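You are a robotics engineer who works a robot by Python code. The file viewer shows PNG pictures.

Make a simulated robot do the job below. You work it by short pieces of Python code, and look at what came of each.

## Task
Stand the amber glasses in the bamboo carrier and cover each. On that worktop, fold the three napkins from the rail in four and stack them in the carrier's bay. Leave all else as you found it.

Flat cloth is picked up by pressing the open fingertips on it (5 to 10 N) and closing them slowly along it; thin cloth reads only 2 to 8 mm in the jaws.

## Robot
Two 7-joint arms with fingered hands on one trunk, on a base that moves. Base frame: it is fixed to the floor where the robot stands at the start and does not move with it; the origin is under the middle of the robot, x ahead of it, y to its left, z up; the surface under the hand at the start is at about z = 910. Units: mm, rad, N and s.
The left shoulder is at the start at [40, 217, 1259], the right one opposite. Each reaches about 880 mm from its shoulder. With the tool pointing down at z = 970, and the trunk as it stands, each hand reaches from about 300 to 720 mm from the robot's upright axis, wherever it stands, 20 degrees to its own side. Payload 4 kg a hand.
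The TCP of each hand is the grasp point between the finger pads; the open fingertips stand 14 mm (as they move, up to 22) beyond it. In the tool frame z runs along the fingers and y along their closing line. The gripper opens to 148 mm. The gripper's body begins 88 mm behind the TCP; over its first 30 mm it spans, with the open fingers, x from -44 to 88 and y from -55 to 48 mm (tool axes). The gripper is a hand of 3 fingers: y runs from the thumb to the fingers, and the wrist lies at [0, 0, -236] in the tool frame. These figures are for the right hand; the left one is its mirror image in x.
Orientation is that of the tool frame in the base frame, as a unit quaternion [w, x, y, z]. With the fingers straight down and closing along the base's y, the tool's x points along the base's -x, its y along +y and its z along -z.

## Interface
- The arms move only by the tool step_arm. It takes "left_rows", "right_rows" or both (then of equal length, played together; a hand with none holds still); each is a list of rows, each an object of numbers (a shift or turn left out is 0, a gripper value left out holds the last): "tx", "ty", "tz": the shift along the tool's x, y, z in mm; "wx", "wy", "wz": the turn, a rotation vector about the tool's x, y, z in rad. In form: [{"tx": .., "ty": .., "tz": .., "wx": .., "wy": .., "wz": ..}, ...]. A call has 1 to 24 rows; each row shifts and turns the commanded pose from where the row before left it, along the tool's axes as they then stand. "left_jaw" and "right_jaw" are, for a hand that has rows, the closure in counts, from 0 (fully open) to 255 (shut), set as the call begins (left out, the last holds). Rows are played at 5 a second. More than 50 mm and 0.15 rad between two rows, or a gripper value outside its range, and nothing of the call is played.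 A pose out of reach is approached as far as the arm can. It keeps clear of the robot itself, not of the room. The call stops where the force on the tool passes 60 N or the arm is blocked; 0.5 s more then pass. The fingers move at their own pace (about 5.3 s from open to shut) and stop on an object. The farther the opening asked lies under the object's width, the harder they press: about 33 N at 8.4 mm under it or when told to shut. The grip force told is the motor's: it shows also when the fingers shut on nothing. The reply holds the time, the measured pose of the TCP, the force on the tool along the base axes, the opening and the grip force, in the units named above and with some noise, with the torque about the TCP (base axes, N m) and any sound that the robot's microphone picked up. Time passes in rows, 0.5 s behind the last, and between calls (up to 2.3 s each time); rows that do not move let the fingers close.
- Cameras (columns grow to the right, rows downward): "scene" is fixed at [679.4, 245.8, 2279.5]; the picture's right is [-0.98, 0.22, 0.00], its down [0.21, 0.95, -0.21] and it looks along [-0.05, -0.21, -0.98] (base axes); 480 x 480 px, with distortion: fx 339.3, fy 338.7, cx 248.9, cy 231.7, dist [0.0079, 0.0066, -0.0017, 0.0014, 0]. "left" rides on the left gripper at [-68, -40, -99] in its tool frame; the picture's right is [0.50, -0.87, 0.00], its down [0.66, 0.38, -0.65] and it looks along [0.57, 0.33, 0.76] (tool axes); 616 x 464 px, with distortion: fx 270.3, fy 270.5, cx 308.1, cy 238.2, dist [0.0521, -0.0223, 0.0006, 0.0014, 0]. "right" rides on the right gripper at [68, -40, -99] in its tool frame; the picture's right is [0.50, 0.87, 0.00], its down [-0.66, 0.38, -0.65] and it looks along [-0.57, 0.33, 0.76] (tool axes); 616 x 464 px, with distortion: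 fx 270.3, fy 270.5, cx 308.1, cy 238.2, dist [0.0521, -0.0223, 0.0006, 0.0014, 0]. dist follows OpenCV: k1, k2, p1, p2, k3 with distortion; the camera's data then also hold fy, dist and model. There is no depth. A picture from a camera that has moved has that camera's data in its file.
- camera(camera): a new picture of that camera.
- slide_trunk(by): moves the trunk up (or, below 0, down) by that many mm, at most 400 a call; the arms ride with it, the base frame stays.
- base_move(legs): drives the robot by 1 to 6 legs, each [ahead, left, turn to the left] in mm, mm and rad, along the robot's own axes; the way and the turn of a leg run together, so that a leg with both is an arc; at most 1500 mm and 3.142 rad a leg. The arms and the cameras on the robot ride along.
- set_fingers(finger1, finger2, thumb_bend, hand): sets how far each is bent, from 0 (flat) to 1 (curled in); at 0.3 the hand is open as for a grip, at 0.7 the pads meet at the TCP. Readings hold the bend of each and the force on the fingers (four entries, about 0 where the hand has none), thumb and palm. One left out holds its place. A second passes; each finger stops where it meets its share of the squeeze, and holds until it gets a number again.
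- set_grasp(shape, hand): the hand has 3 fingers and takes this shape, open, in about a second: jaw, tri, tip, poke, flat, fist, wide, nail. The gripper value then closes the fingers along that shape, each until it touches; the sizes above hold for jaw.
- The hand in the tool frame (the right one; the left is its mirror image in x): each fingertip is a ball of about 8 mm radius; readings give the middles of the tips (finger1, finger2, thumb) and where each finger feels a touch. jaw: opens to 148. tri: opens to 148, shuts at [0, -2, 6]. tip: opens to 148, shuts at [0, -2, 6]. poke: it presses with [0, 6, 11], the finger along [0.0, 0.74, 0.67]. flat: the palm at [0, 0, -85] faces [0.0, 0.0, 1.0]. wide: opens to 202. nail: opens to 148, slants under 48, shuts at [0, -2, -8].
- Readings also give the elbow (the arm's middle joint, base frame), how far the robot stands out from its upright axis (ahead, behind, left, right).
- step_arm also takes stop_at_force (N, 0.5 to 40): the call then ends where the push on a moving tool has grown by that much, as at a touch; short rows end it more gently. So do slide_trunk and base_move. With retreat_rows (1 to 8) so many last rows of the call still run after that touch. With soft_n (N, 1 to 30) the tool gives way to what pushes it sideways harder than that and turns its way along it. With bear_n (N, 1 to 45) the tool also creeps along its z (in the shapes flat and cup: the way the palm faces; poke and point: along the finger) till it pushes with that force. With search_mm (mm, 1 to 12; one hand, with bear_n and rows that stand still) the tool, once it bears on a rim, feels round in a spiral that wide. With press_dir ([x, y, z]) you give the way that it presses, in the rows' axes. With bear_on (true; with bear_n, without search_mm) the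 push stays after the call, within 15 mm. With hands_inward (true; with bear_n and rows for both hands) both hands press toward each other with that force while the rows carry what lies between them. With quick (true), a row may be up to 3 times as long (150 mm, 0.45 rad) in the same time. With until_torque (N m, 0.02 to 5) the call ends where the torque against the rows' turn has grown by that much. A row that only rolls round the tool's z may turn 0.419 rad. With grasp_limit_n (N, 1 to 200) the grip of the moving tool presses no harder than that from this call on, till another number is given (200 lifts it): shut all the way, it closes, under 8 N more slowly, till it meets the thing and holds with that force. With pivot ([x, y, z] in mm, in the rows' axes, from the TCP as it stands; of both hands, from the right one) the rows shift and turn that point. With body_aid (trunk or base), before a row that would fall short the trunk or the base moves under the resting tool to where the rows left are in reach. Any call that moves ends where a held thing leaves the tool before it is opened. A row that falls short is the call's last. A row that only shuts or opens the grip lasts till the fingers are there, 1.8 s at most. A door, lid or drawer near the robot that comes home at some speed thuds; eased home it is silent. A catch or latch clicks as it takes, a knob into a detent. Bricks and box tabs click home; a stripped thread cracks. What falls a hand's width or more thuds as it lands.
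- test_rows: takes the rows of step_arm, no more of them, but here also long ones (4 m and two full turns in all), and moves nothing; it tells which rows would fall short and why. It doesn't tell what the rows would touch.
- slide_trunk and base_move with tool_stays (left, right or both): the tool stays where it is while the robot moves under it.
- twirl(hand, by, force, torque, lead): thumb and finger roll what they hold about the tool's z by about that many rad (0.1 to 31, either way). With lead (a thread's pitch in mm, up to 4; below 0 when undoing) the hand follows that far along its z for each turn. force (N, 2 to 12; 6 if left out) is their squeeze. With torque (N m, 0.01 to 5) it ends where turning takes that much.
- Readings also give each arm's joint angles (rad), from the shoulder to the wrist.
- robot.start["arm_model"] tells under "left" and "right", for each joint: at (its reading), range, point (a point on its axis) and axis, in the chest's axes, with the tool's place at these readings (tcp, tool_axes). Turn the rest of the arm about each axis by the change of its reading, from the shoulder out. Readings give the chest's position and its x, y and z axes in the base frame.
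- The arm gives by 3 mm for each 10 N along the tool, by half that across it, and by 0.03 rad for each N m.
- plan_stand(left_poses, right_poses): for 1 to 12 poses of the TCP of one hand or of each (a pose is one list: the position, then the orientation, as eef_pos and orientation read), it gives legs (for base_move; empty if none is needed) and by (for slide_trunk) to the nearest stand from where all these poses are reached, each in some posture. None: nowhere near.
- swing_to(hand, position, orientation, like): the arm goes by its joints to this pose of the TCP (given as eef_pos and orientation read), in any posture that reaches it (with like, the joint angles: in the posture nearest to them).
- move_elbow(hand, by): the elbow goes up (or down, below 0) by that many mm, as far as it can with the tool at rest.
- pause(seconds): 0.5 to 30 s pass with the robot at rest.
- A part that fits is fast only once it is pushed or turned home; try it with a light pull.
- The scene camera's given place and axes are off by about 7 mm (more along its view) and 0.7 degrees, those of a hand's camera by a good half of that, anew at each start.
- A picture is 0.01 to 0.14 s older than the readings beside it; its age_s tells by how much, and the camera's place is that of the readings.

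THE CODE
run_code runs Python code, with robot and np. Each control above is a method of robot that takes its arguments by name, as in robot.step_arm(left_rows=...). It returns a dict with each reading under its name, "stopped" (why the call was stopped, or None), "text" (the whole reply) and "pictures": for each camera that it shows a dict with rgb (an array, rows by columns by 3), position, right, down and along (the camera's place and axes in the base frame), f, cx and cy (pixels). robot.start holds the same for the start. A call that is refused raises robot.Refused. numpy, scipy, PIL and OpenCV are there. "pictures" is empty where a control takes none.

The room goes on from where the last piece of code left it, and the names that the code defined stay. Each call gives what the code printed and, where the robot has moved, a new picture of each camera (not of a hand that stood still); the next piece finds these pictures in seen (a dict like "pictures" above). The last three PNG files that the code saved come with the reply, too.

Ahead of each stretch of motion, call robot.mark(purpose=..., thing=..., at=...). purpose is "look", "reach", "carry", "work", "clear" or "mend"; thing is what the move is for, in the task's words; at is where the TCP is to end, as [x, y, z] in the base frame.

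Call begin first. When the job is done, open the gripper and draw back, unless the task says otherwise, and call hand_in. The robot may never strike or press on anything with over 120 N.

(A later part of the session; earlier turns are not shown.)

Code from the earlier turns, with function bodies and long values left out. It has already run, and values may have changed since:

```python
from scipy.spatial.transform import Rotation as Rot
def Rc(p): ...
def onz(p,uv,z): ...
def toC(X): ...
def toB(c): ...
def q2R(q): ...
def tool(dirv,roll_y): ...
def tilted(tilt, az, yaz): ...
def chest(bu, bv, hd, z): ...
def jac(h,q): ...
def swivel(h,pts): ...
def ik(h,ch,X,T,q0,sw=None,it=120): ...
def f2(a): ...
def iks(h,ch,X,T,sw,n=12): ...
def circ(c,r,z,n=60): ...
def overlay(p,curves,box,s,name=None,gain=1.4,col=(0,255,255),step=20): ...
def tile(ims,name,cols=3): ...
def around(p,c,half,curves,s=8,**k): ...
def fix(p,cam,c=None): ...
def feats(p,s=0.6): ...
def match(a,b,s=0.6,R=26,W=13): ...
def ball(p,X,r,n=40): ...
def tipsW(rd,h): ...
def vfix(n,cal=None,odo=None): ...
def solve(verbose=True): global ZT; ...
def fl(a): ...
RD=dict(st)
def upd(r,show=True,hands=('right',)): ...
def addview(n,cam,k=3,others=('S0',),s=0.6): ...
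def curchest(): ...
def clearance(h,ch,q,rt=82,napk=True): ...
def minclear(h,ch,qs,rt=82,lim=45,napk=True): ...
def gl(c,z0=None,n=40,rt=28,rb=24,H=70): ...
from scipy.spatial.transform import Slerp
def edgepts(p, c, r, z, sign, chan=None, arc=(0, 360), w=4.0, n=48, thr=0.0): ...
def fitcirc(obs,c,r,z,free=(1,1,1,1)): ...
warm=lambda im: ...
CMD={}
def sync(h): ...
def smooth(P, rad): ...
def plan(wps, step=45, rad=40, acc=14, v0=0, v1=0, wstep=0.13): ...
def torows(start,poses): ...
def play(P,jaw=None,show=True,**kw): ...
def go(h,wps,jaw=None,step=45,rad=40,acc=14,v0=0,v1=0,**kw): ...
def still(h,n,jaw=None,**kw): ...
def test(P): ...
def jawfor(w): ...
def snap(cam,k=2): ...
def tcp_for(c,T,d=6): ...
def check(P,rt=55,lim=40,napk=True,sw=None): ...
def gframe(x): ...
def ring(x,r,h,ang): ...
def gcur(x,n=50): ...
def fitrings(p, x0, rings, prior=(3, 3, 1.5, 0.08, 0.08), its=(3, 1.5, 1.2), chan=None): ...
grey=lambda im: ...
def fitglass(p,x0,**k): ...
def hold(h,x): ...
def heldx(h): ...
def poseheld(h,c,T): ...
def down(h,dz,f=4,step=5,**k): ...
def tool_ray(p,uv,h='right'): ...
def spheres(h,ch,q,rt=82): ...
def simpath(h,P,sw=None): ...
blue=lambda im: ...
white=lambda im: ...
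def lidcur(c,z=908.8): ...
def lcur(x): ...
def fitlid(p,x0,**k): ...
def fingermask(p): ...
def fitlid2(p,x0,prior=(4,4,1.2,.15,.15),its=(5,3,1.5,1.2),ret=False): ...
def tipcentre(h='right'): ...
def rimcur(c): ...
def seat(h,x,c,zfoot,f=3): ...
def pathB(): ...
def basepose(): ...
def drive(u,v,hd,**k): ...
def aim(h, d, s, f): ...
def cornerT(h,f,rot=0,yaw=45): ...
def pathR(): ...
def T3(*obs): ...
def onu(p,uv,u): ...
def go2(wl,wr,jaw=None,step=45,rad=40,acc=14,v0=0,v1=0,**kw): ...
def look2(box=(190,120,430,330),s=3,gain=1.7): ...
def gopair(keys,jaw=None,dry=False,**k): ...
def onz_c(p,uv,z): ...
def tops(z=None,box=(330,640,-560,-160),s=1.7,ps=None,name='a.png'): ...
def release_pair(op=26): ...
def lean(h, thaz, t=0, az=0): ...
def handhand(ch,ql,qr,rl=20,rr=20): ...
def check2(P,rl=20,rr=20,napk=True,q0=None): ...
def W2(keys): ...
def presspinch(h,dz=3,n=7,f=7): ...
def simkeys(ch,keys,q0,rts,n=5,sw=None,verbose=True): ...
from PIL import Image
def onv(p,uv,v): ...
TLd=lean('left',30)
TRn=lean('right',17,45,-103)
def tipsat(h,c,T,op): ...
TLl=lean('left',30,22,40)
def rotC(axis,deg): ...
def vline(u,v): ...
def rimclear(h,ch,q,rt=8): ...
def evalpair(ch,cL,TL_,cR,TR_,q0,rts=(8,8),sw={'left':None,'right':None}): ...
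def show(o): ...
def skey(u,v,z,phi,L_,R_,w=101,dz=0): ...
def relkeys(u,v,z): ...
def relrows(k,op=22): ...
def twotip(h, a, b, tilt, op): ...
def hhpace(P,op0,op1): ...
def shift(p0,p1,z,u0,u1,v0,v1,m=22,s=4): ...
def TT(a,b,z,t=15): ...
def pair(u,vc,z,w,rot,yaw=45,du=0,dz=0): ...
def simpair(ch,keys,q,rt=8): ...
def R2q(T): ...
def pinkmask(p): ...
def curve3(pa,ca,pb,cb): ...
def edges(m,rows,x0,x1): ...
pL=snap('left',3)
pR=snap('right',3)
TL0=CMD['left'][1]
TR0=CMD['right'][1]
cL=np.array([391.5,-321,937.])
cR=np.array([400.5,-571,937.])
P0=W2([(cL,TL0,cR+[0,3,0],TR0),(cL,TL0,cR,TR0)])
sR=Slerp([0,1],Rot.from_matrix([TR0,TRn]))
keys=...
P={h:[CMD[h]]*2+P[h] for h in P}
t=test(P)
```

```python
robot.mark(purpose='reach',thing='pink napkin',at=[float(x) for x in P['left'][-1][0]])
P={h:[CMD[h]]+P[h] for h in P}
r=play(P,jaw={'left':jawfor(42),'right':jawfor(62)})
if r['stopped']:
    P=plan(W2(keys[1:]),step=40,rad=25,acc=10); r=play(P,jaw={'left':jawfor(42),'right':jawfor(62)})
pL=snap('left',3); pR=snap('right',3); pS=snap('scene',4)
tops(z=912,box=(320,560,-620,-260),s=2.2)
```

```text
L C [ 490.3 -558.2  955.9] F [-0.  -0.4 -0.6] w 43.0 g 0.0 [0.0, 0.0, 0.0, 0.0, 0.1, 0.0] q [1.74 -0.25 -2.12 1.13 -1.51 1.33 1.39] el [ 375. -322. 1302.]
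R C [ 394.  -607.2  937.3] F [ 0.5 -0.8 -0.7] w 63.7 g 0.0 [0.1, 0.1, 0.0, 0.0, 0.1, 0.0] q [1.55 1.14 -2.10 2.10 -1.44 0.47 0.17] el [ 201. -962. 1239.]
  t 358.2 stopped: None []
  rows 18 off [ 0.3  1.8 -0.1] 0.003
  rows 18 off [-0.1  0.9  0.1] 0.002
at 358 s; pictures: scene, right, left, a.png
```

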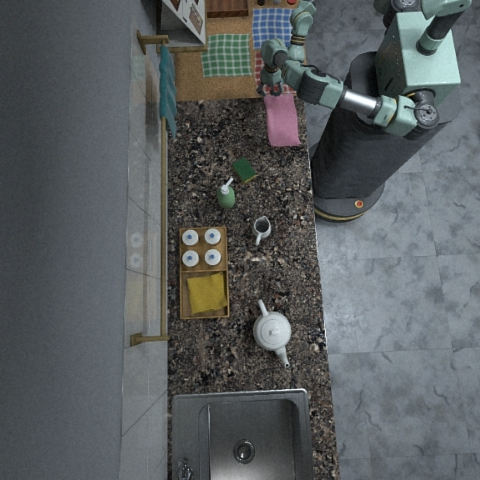

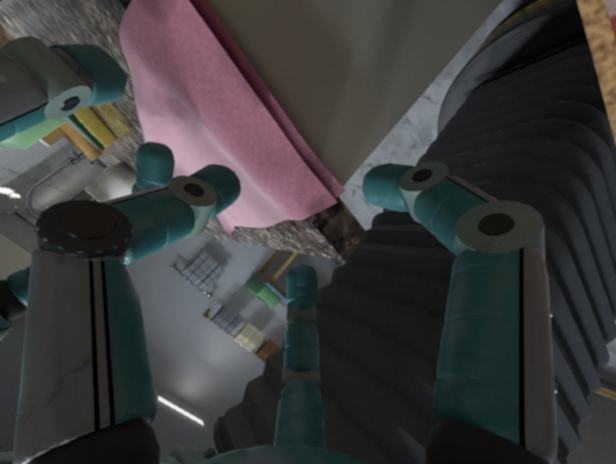

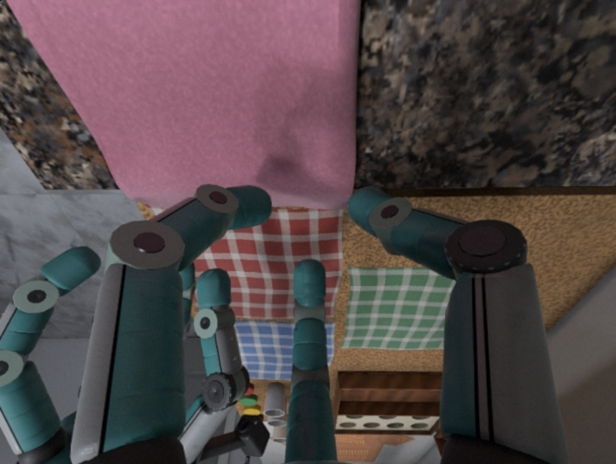

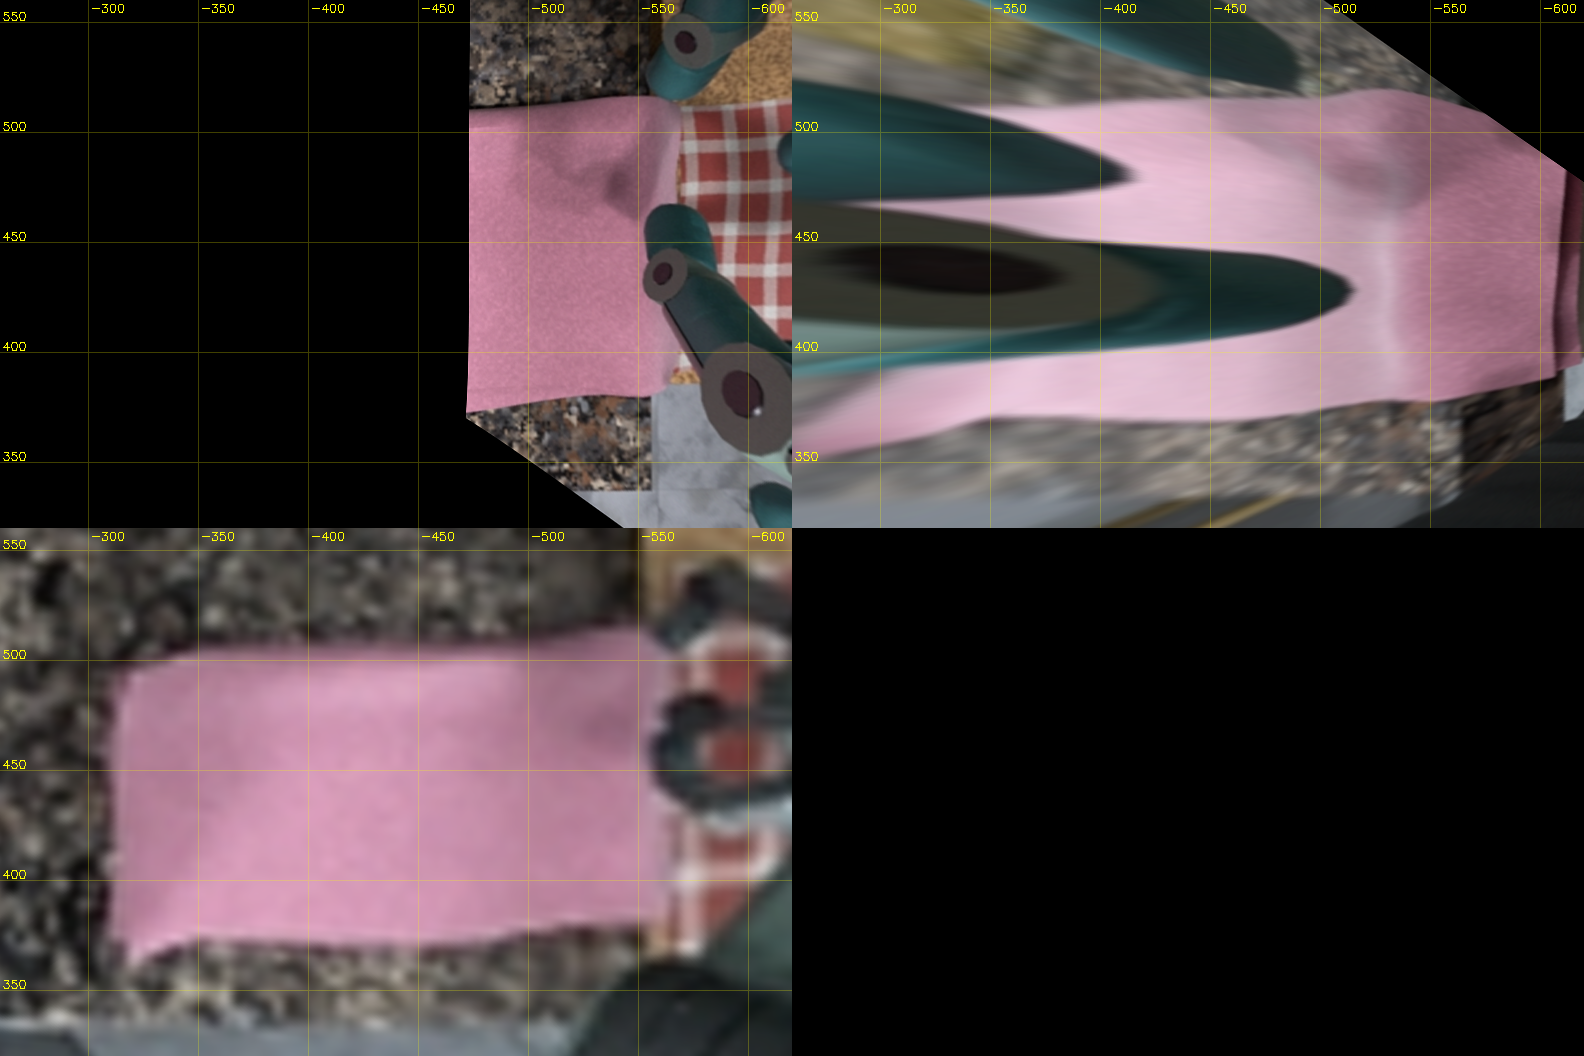

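```python
Image.fromarray(overlay(pR,[],(100,0,400,280),4.2,gain=1.6,step=10)).save('c.png')
Image.fromarray(overlay(pL,[],(60,100,400,260),4,gain=1.4,step=20)).save('d.png')
print(toC(pL['position']),toC(pR['position']))
for uv in [(337,203),(344,190),(320,211),(300,218),(283,222)]: print(uv,[onu(pR,uv,u) for u in (379,383)])
print('slab corner',toC(onz(pR,(345,259),908.6)),onu(pR,(345,259),333),onu(pR,(366,232),333),toC(onz(pL,(46,189),908.6)),toC(onz(pL,(500,187),908.6)))
```

```text
[ 490.6 -473.8 1052.6] [ 437.6 -719.   976.1]
(337, 203) [array([ 379. , -585.3,  900.1]), array([ 383. , -594.4,  905.3])]
(344, 190) [array([ 379. , -580.6,  887.8]), array([ 383. , -590. ,  893.9])]
(320, 211) [array([ 379. , -572.9,  906.2]), array([ 383. , -582.8,  911. ])]
(300, 218) [array([ 379. , -553.2,  911.9]), array([ 383. , -564.5,  916.2])]
(283, 222) [array([ 379. , -530.1,  915.4]), array([ 383. , -543. ,  919.6])]
slab corner [ 332.9 -558.   908.6] [ 333.  -558.2  908.7] [ 333.  -558.7  880.9] [ 334.2 -558.1  908.6] [ 603.1 -556.8  908.6]
at 358 s; pictures: c.png, d.png
```

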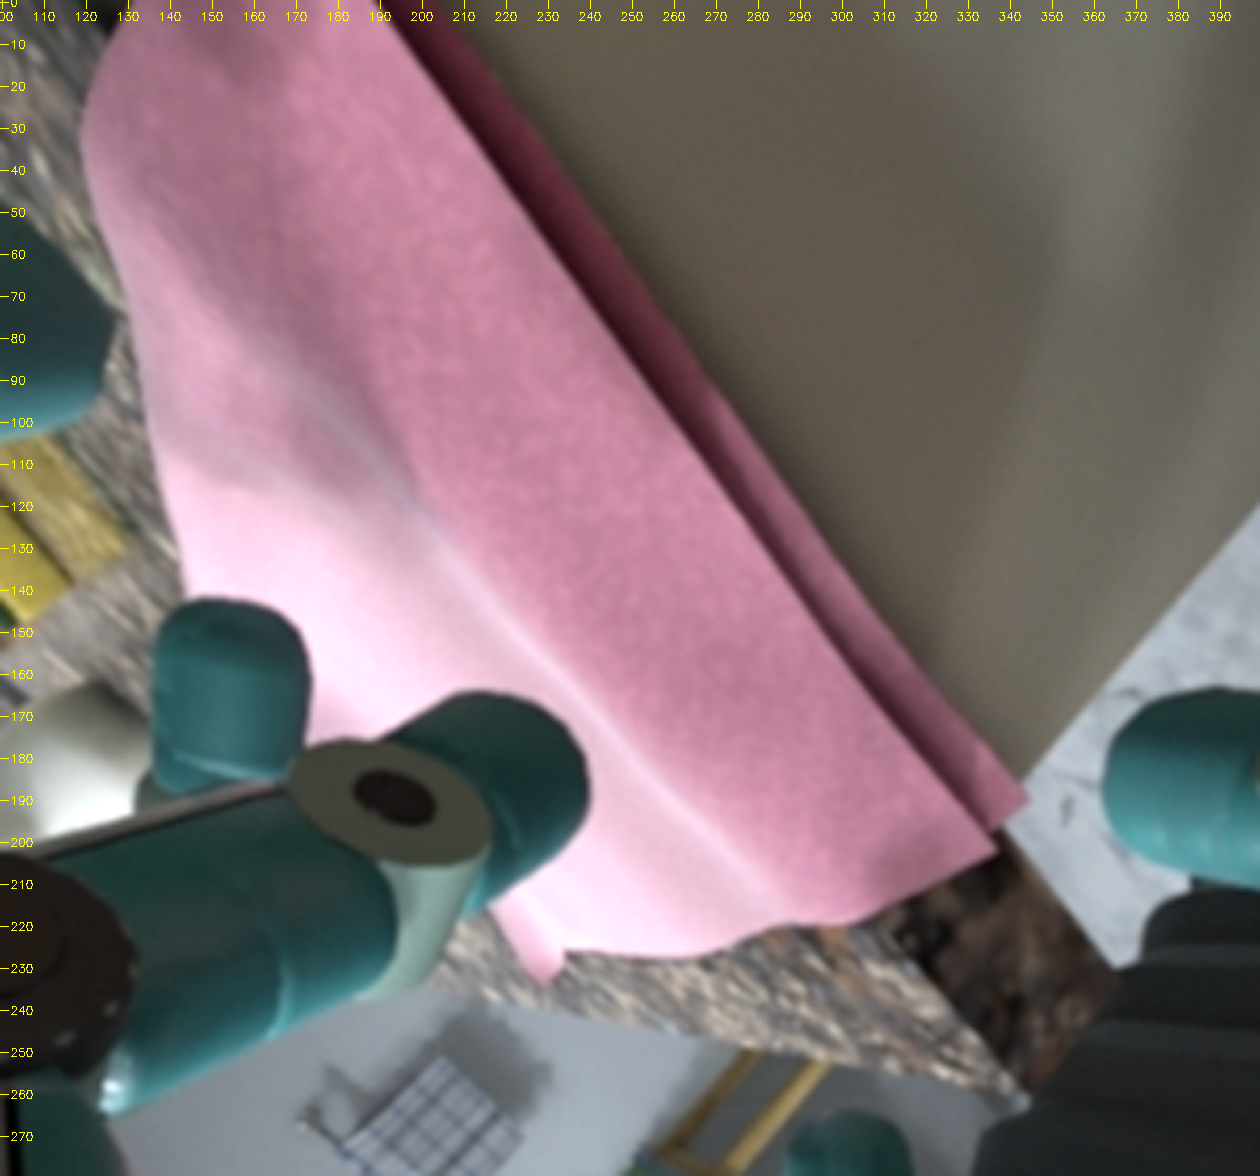

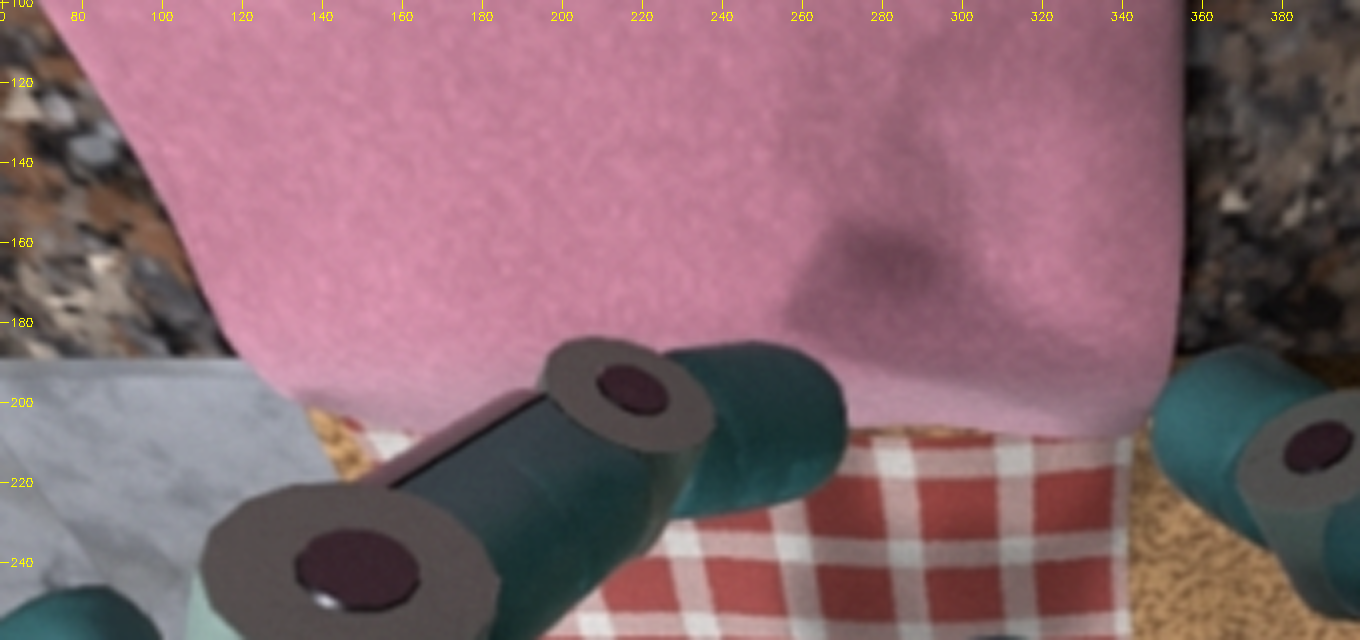

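```python
robot.mark(purpose='work',thing='pink napkin',at=[float(x) for x in toB([501,-539,926])])
r=go('left',[([501,-555,940],TLd),([501,-555,927],TLd)],rad=8,show=False)
X=toC(CMD['left'][0]); r=play({'left':[(toB(X+[0,d,0]),TLd) for d in (0,0,0,2,6,10,13.5,15)]},bear_n=4); sync('left'); print(toC(tipsW(RD,'left')))
pL=snap('left',3); pR=snap('right',3)
Image.fromarray(overlay(pR,[],(60,0,400,280),3.8,gain=1.6,step=10)).save('c.png')
Image.fromarray(overlay(pL,[],(0,100,420,300),3.2,gain=1.4,step=20)).save('d.png')
```

```text
L C [ 501.6 -538.9  925.7] F [ 0.3 -1.8  4.7] w 42.3 g 0.0 [0.0, 0.0, 0.0, 0.1, 0.1, 0.0] q [1.65 -0.20 -2.10 1.11 -1.61 1.33 1.37] el [ 382. -306. 1273.]
  t 361.6 stopped: None []
  rows 8 off [ 0.6  1.1 -1.3] 0.004
[[ 478.1 -525.   919.1]
 [ 500.5 -567.9  920. ]
 [ 526.6 -525.   920.1]]
at 362 s; pictures: scene, left, c.png, d.png
```

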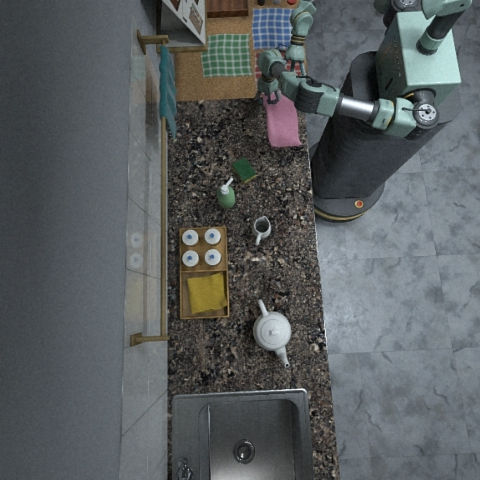

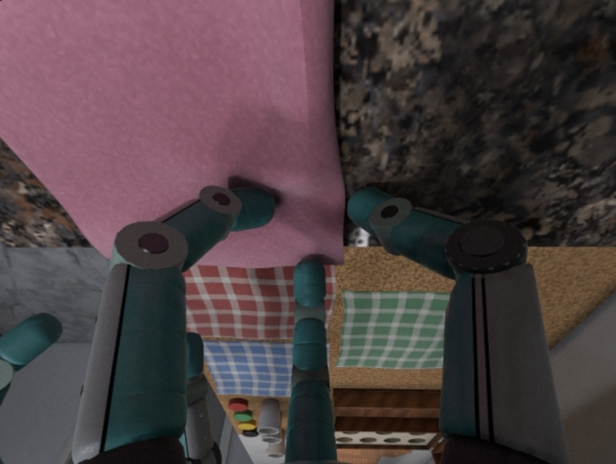

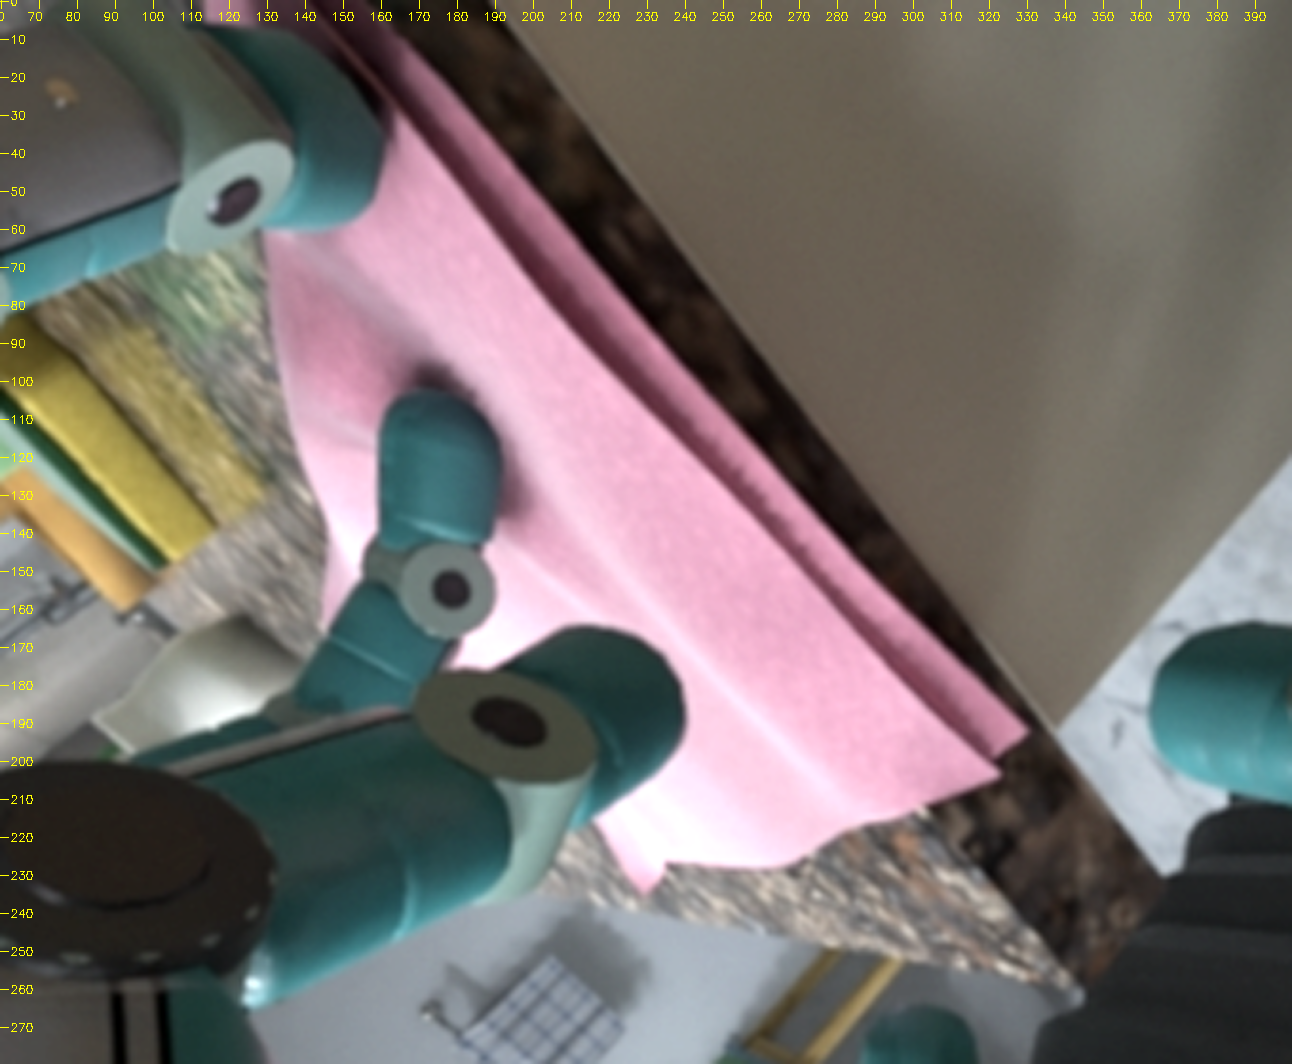

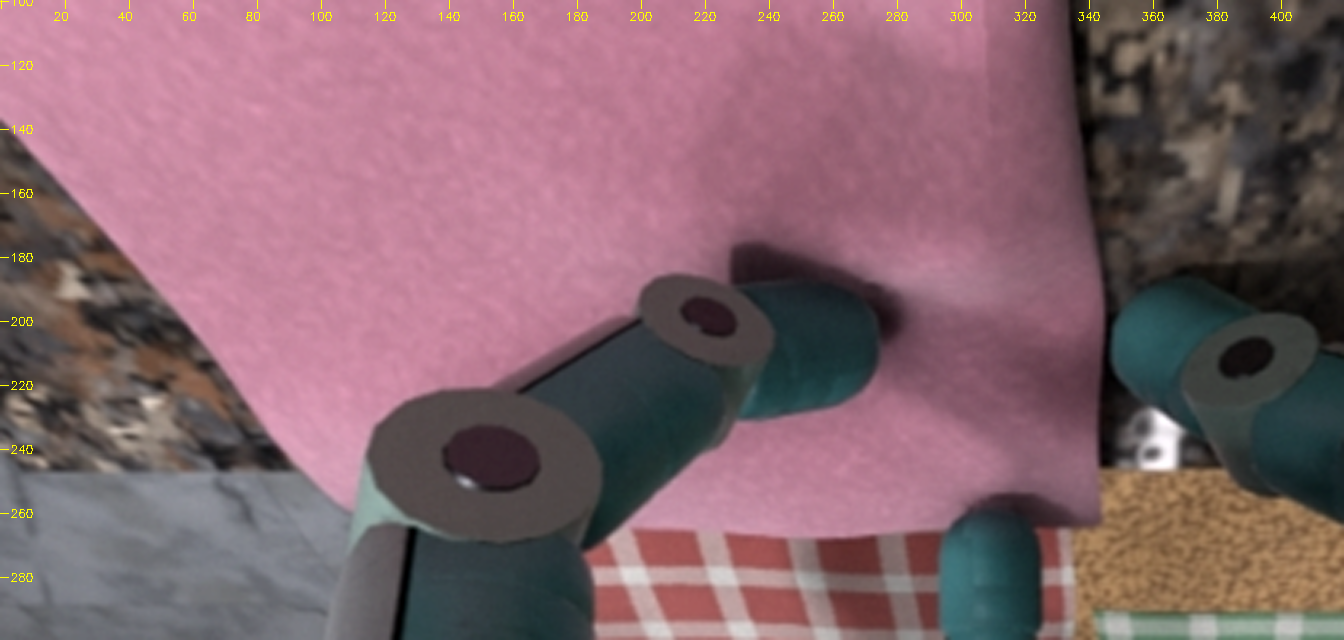

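```python
topR=[(125,-12),(145,8),(163,28),(185,55),(205,78),(228,101),(250,123),(275,152),(300,180),(323,203)]
curve3(pL,[(343,263),(325,263),(290,265),(250,267),(195,264),(108,257)],pR,topR)
for uv in [(323,203),(330,192)]: print(uv,[onu(pR,uv,u) for u in (379,382,385)])
print([onv(pR,uv,-558) for uv in [(302,212),(338,192)]], toC(onz(pL,(92,246),910)),[toC(onz(pL,uv,917)) for uv in [(345,200),(344,240),(343,263)]])
```

```text
(343, 263) [125. -12.] [ 522.  -569.1  910.2] 6.6
(325, 263) [131.  -6.] [ 511.6 -570.8  908.6] 0.1
(290, 265) [172.  39.] [ 490.5 -572.9  908.4] 0.1
(250, 267) [213.  86.] [ 466.2 -574.6  908.6] 0.1
(195, 264) [264. 140.] [ 432.  -575.   905.7] 0.0
(108, 257) [323. 203.] [ 379.2 -572.4  902.4] 2.0
(323, 203) [array([ 379. , -568.2,  898.8]), array([ 382. , -576. ,  902.8]), array([ 385. , -583.7,  906.8])]
(330, 192) [array([ 379. , -564.7,  887.6]), array([ 382. , -572.6,  892.2]), array([ 385. , -580.5,  896.7])]
[array([ 382.3, -558. ,  910. ]), array([ 371.8, -558. ,  878.7])] [ 382.4 -556.4  910. ] [array([ 518.3, -521.4,  917. ]), array([ 519.9, -545.4,  917. ]), array([ 520.8, -562.2,  917. ])]
at 362 s; pictures: none, as the robot has not moved
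```

```python
robot.mark(purpose='reach',thing='pink napkin',at=[float(x) for x in toB([505,-569,927])])
r=go('left',[([502,-540,938],TLd),([505,-569,938],TLd)],step=15,rad=8,acc=6)
if r['stopped']: r=go('left',[([505,-569,938],TLd)],step=15,acc=6)
pL=snap('left',3); pR=snap('right',3)
Image.fromarray(overlay(pR,[],(60,0,400,280),3.8,gain=1.6,step=10)).save('c.png')
Image.fromarray(overlay(pL,[],(60,60,420,280),3.6,gain=1.4,step=20)).save('d.png')
```

```text
L C [ 504.  -568.5  935.8] F [ 0.2 -0.2 -0.4] w 43.0 g 0.1 [0.0, 0.0, 0.0, 0.0, 0.0, 0.0] q [1.65 -0.29 -2.09 0.99 -1.59 1.38 1.31] el [ 373. -336. 1272.]
  t 363.2 stopped: None []
  rows 6 off [-1.   0.5 -2.2] 0.003
at 363 s; pictures: scene, left, c.png, d.png
```

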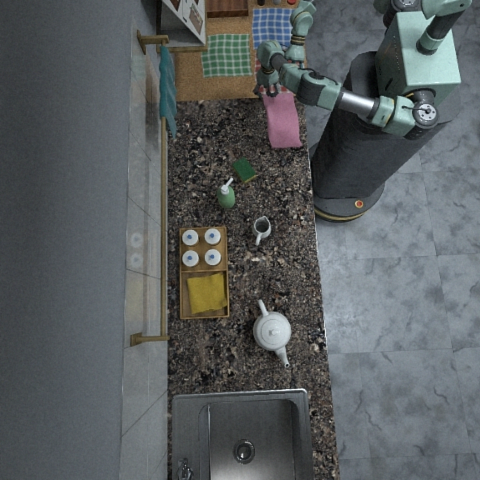

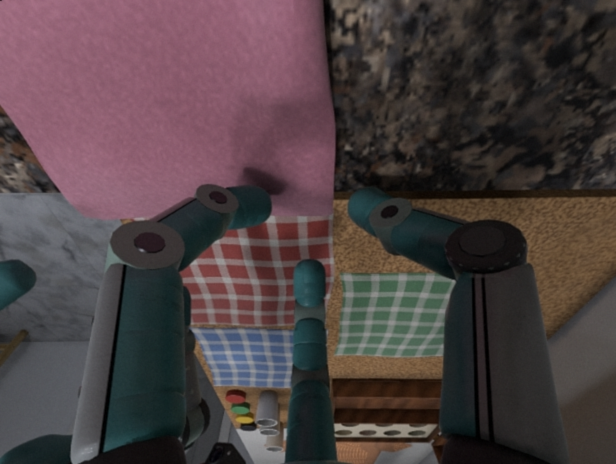

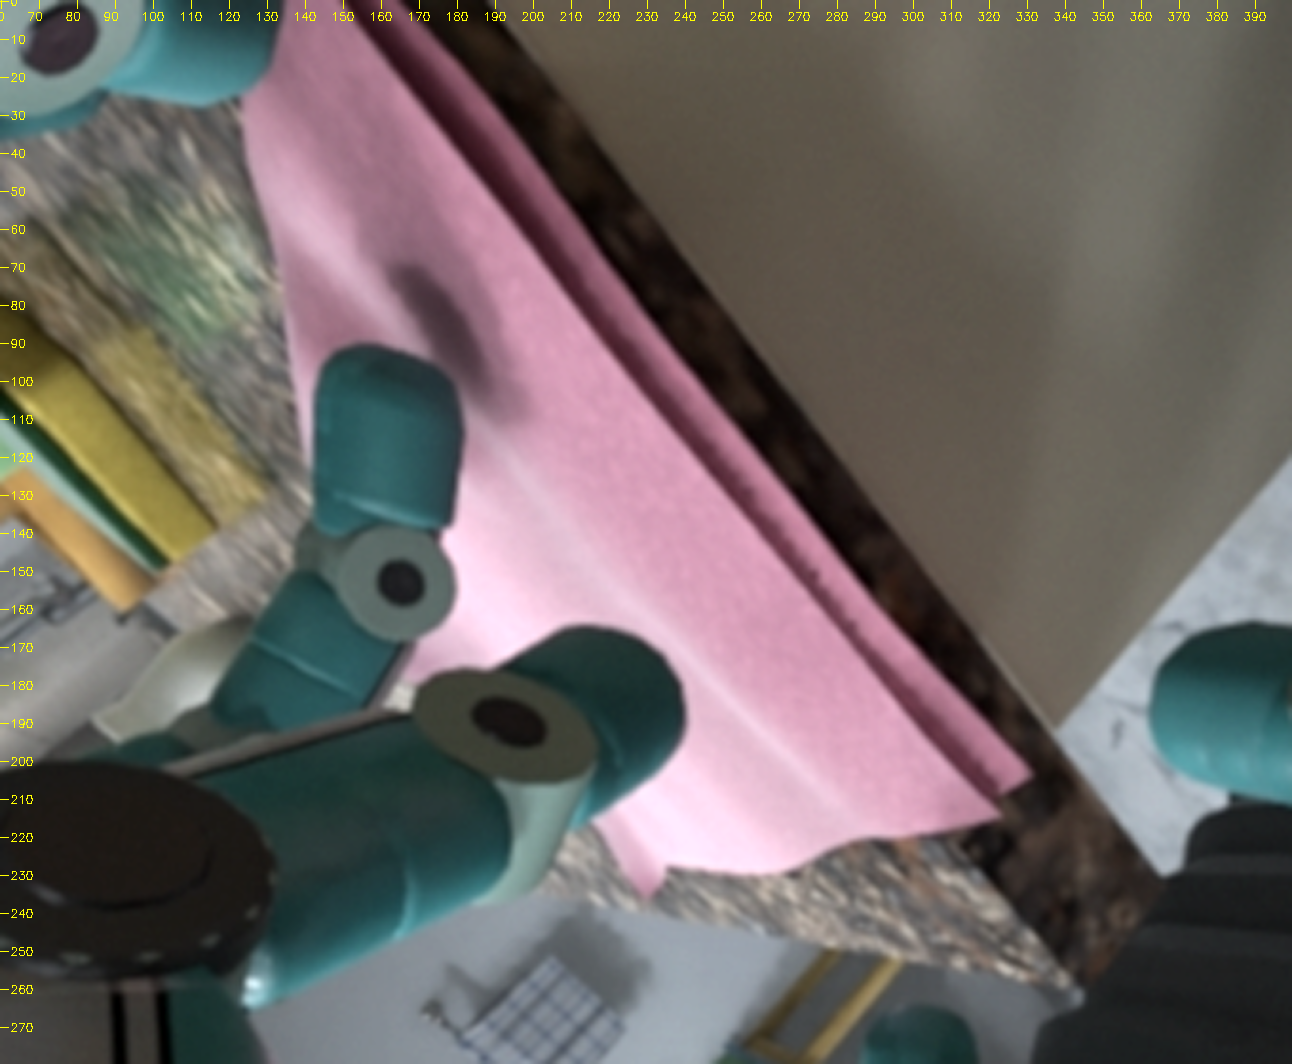

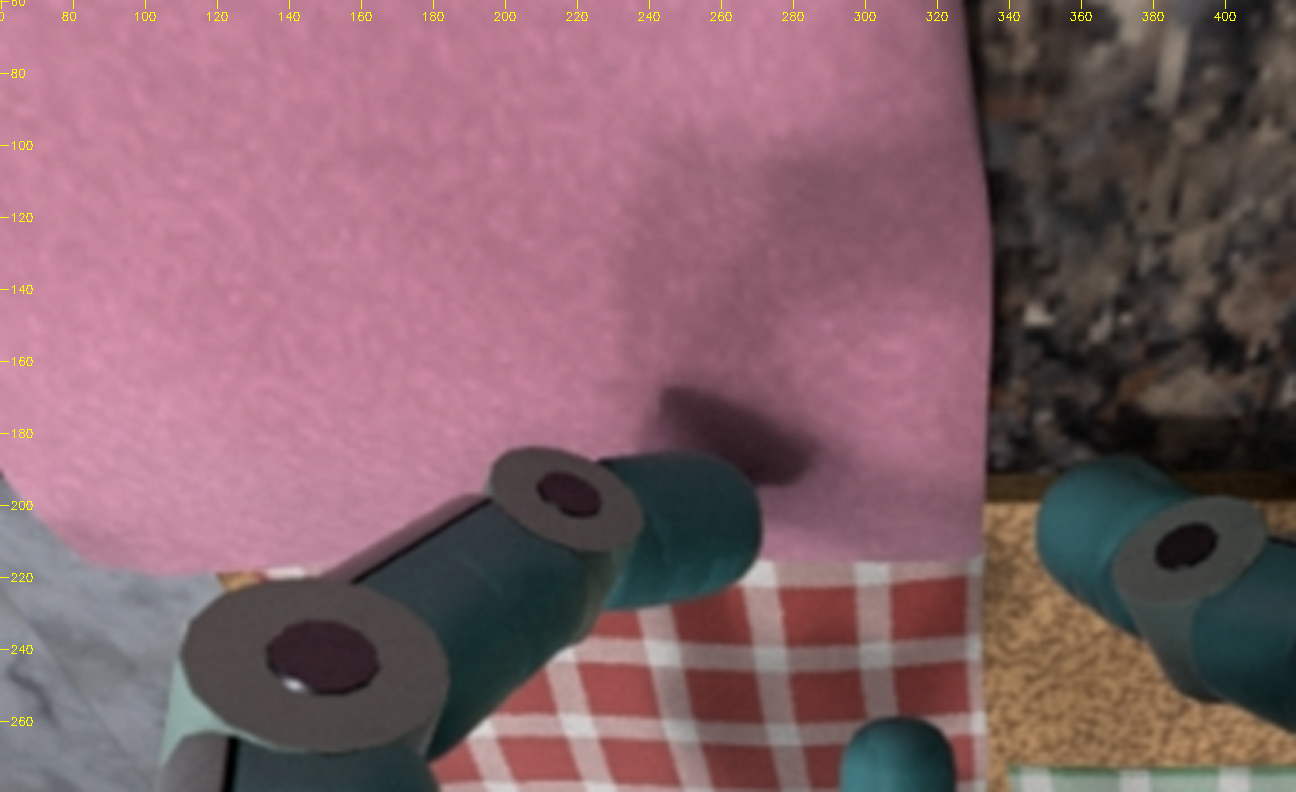

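```python
for uv in [(124,30),(126,45),(131,63),(135,90),(140,117)]: print(uv,[onu(pR,uv,u) for u in (506,511)])
print([toC(onz(pL,uv,916)) for uv in [(330,80),(335,130),(334,180),(332,214)]])
topR=[(135,-18),(150,0),(175,28),(205,68),(235,105),(265,142),(295,180),(323,214)]
curve3(pL,[(330,215),(300,216),(275,216),(150,219),(100,219),(82,213)],pR,topR)
for uv in [(323,214),(331,203)]: print(uv,[onu(pR,uv,u) for u in (374,377,380)])
print([onv(pR,uv,-558) for uv in [(306,219)]])
```

```text
(124, 30) [array([ 506. , -563.4,  919.5]), array([ 511. , -552. ,  915.4])]
(126, 45) [array([ 506. , -551.5,  919.6]), array([ 511. , -539.3,  915.5])]
(131, 63) [array([ 506. , -532.7,  918.3]), array([ 511. , -519.1,  914. ])]
(135, 90) [array([ 506. , -497.7,  918.2]), array([ 511. , -481.5,  913.9])]
(140, 117) [array([ 506. , -443.4,  917.1]), array([ 511. , -423.3,  912.8])]
[array([ 512.1, -505.7,  916. ]), array([ 515.2, -523.7,  916. ]), array([ 516.3, -546.9,  916. ]), array([ 516.5, -566.6,  916. ])]
(330, 215) [135. -18.] [ 516.5 -574.5  905.8] 3.4
(300, 216) [161.  12.] [ 499.2 -575.5  905.4] 0.1
(275, 216) [187.  44.] [ 484.8 -575.5  905.4] 0.1
(150, 219) [284. 166.] [ 414.5 -576.2  907.4] 0.2
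(100, 219) [313. 202.] [ 387.2 -576.1  907.6] 0.1
(82, 213) [321. 212.] [ 378.1 -573.   906.2] 0.0
(323, 214) [array([ 374. , -568.1,  903.8]), array([ 377. , -575.2,  907.3]), array([ 380. , -582.4,  910.7])]
(331, 203) [array([ 374. , -566.4,  893.2]), array([ 377. , -573.6,  897.1]), array([ 380. , -580.8,  901. ])]
[array([ 376.9, -558. ,  911.1])]
at 363 s; pictures: none, as the robot has not moved
```

```python
TLe=lean('left',30,3,0)
X0=tcp_for([501.5,-570.5,920.5],TLe); X1=tcp_for([488,-560,920.5],TLe)
print(tipsat('left',X0,TLe,43))
r=go('left',[(X0+[0,0,0.5],TLe)],step=10,acc=5,show=False)
r=still('left',2,bear_n=4,show=False); sync('left'); print(toC(tipsW(RD,'left')),toC(RD['left_force']))
Xa=toC(CMD['left'][0]); dX=X1-X0
r=play({'left':[(toB(Xa+dX*min(1,k/6.5)),TLe) for k in range(1,10)]},jaw=255,grasp_limit_n=15,bear_n=4); sync('left'); print(toC(tipsW(RD,'left')))
pL=snap('left',3); pR=snap('right',3)
Image.fromarray(overlay(pR,[],(60,0,400,280),3.8,gain=1.6,step=10)).save('c.png')
Image.fromarray(overlay(pL,[],(60,80,420,300),3.6,gain=1.4,step=20)).save('d.png')
```

```text
[[ 476.  -555.8  921.8]
 [ 501.5 -600.   920.5]
 [ 527.  -555.8  919.2]]
[[ 475.3 -555.8  921.6]
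 [ 500.5 -599.6  920.3]
 [ 525.3 -556.4  918.8]] [-0.1  0.1  5.4]
L C [ 488.  -560.8  925.8] F [ 0.9 -0.6  2.8] w 0.0 g 14.9 [0.0, 0.0, 0.1, 0.0, 0.1, 0.0] q [1.63 -0.26 -2.08 1.03 -1.57 1.39 1.32] el [ 377. -326. 1266.]
  t 367.6 stopped: None []
  rows 9 off [-0.4 -0.7 -0.2] 0.003
[[ 479.  -557.6  921.6]
 [ 486.2 -564.9  919.3]
 [ 495.7 -556.6  919.2]]
at 368 s; pictures: scene, left, c.png, d.png
```

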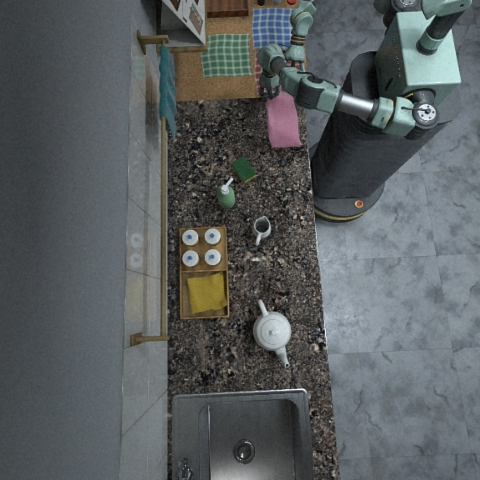

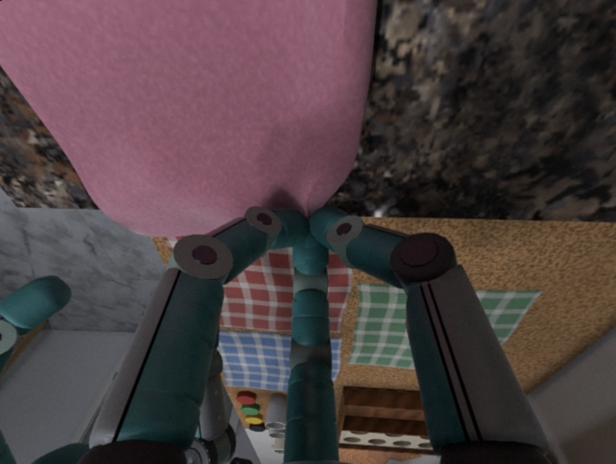

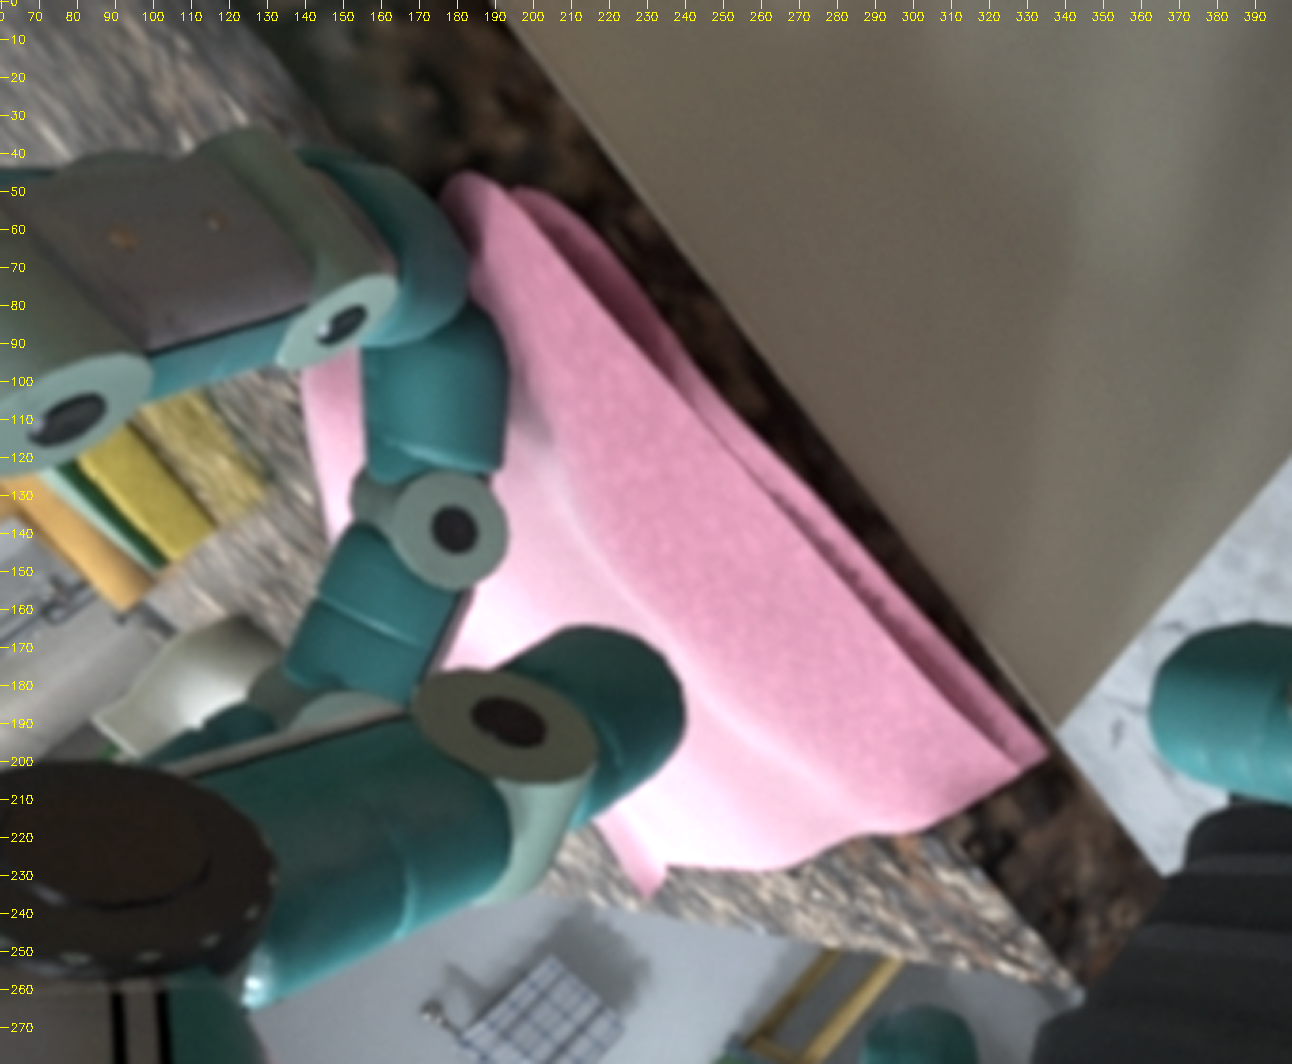

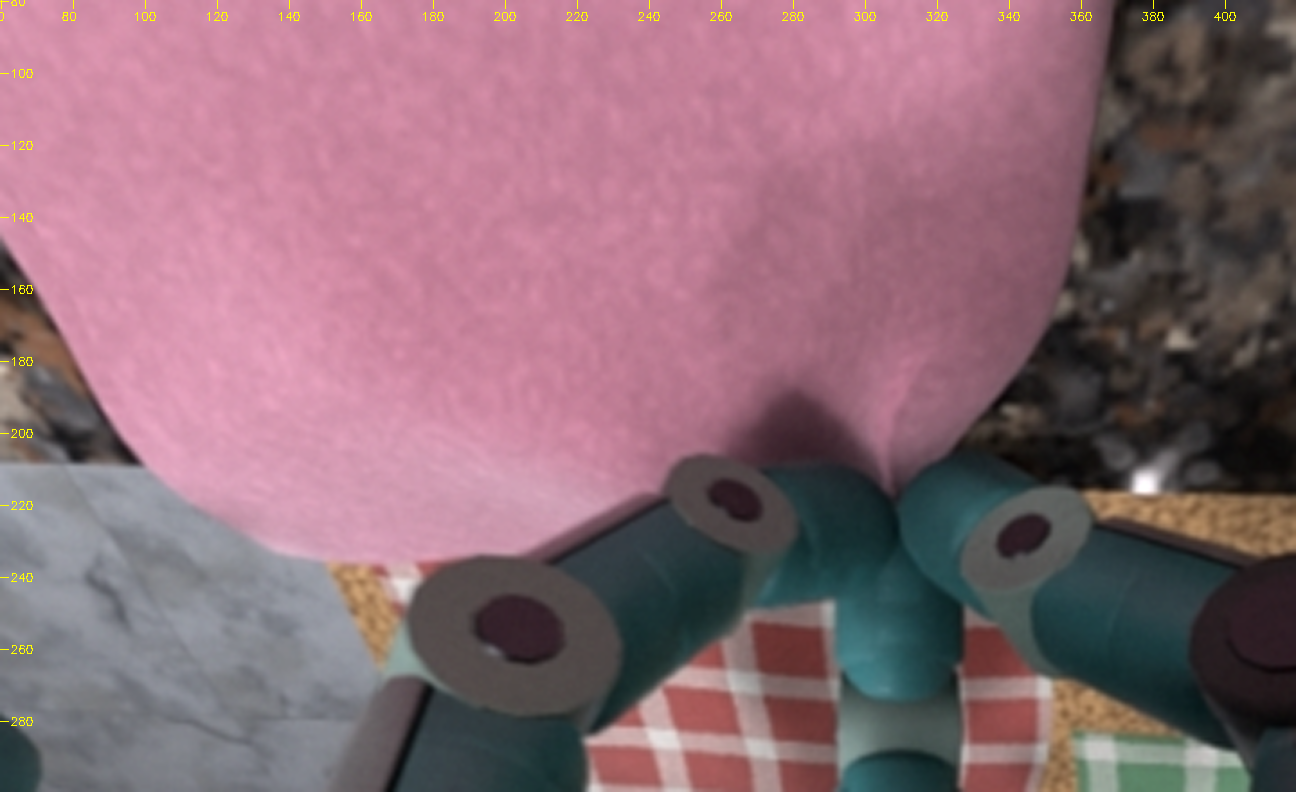

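```python
robot.mark(purpose='reach',thing='pink napkin',at=[float(x) for x in toB(tcp_for([489,-554,928],TLl))])
P=plan({'left':[(toB(tcp_for([488.5,-558,925],lean('left',30,9,30))),lean('left',30,9,30)),(toB(tcp_for([489,-554,928],TLl)),TLl)]},step=30,rad=5,acc=10)
r=play(P); print(toC(tipsW(RD,'left')))
pL=snap('left',3); pR=snap('right',3)
Image.fromarray(overlay(pR,[],(60,0,400,280),3.8,gain=1.6,step=10)).save('c.png')
Image.fromarray(overlay(pL,[],(60,80,420,300),3.6,gain=1.4,step=20)).save('d.png')
```

```text
L C [ 491.  -552.3  932.7] F [ 1.  -0.9  0.1] w 0.0 g 15.0 [0.0, 0.0, 0.0, 0.0, 0.0, 0.0] q [1.53 -0.13 -1.94 0.90 -1.39 1.46 0.98] el [ 388. -284. 1234.]
  t 369.6 stopped: None []
  rows 6 off [ 0.2  0.2 -0.9] 0.005
[[ 481.7 -549.6  929.8]
 [ 489.2 -557.3  928.1]
 [ 495.3 -550.   923.9]]
at 370 s; pictures: scene, left, c.png, d.png
```

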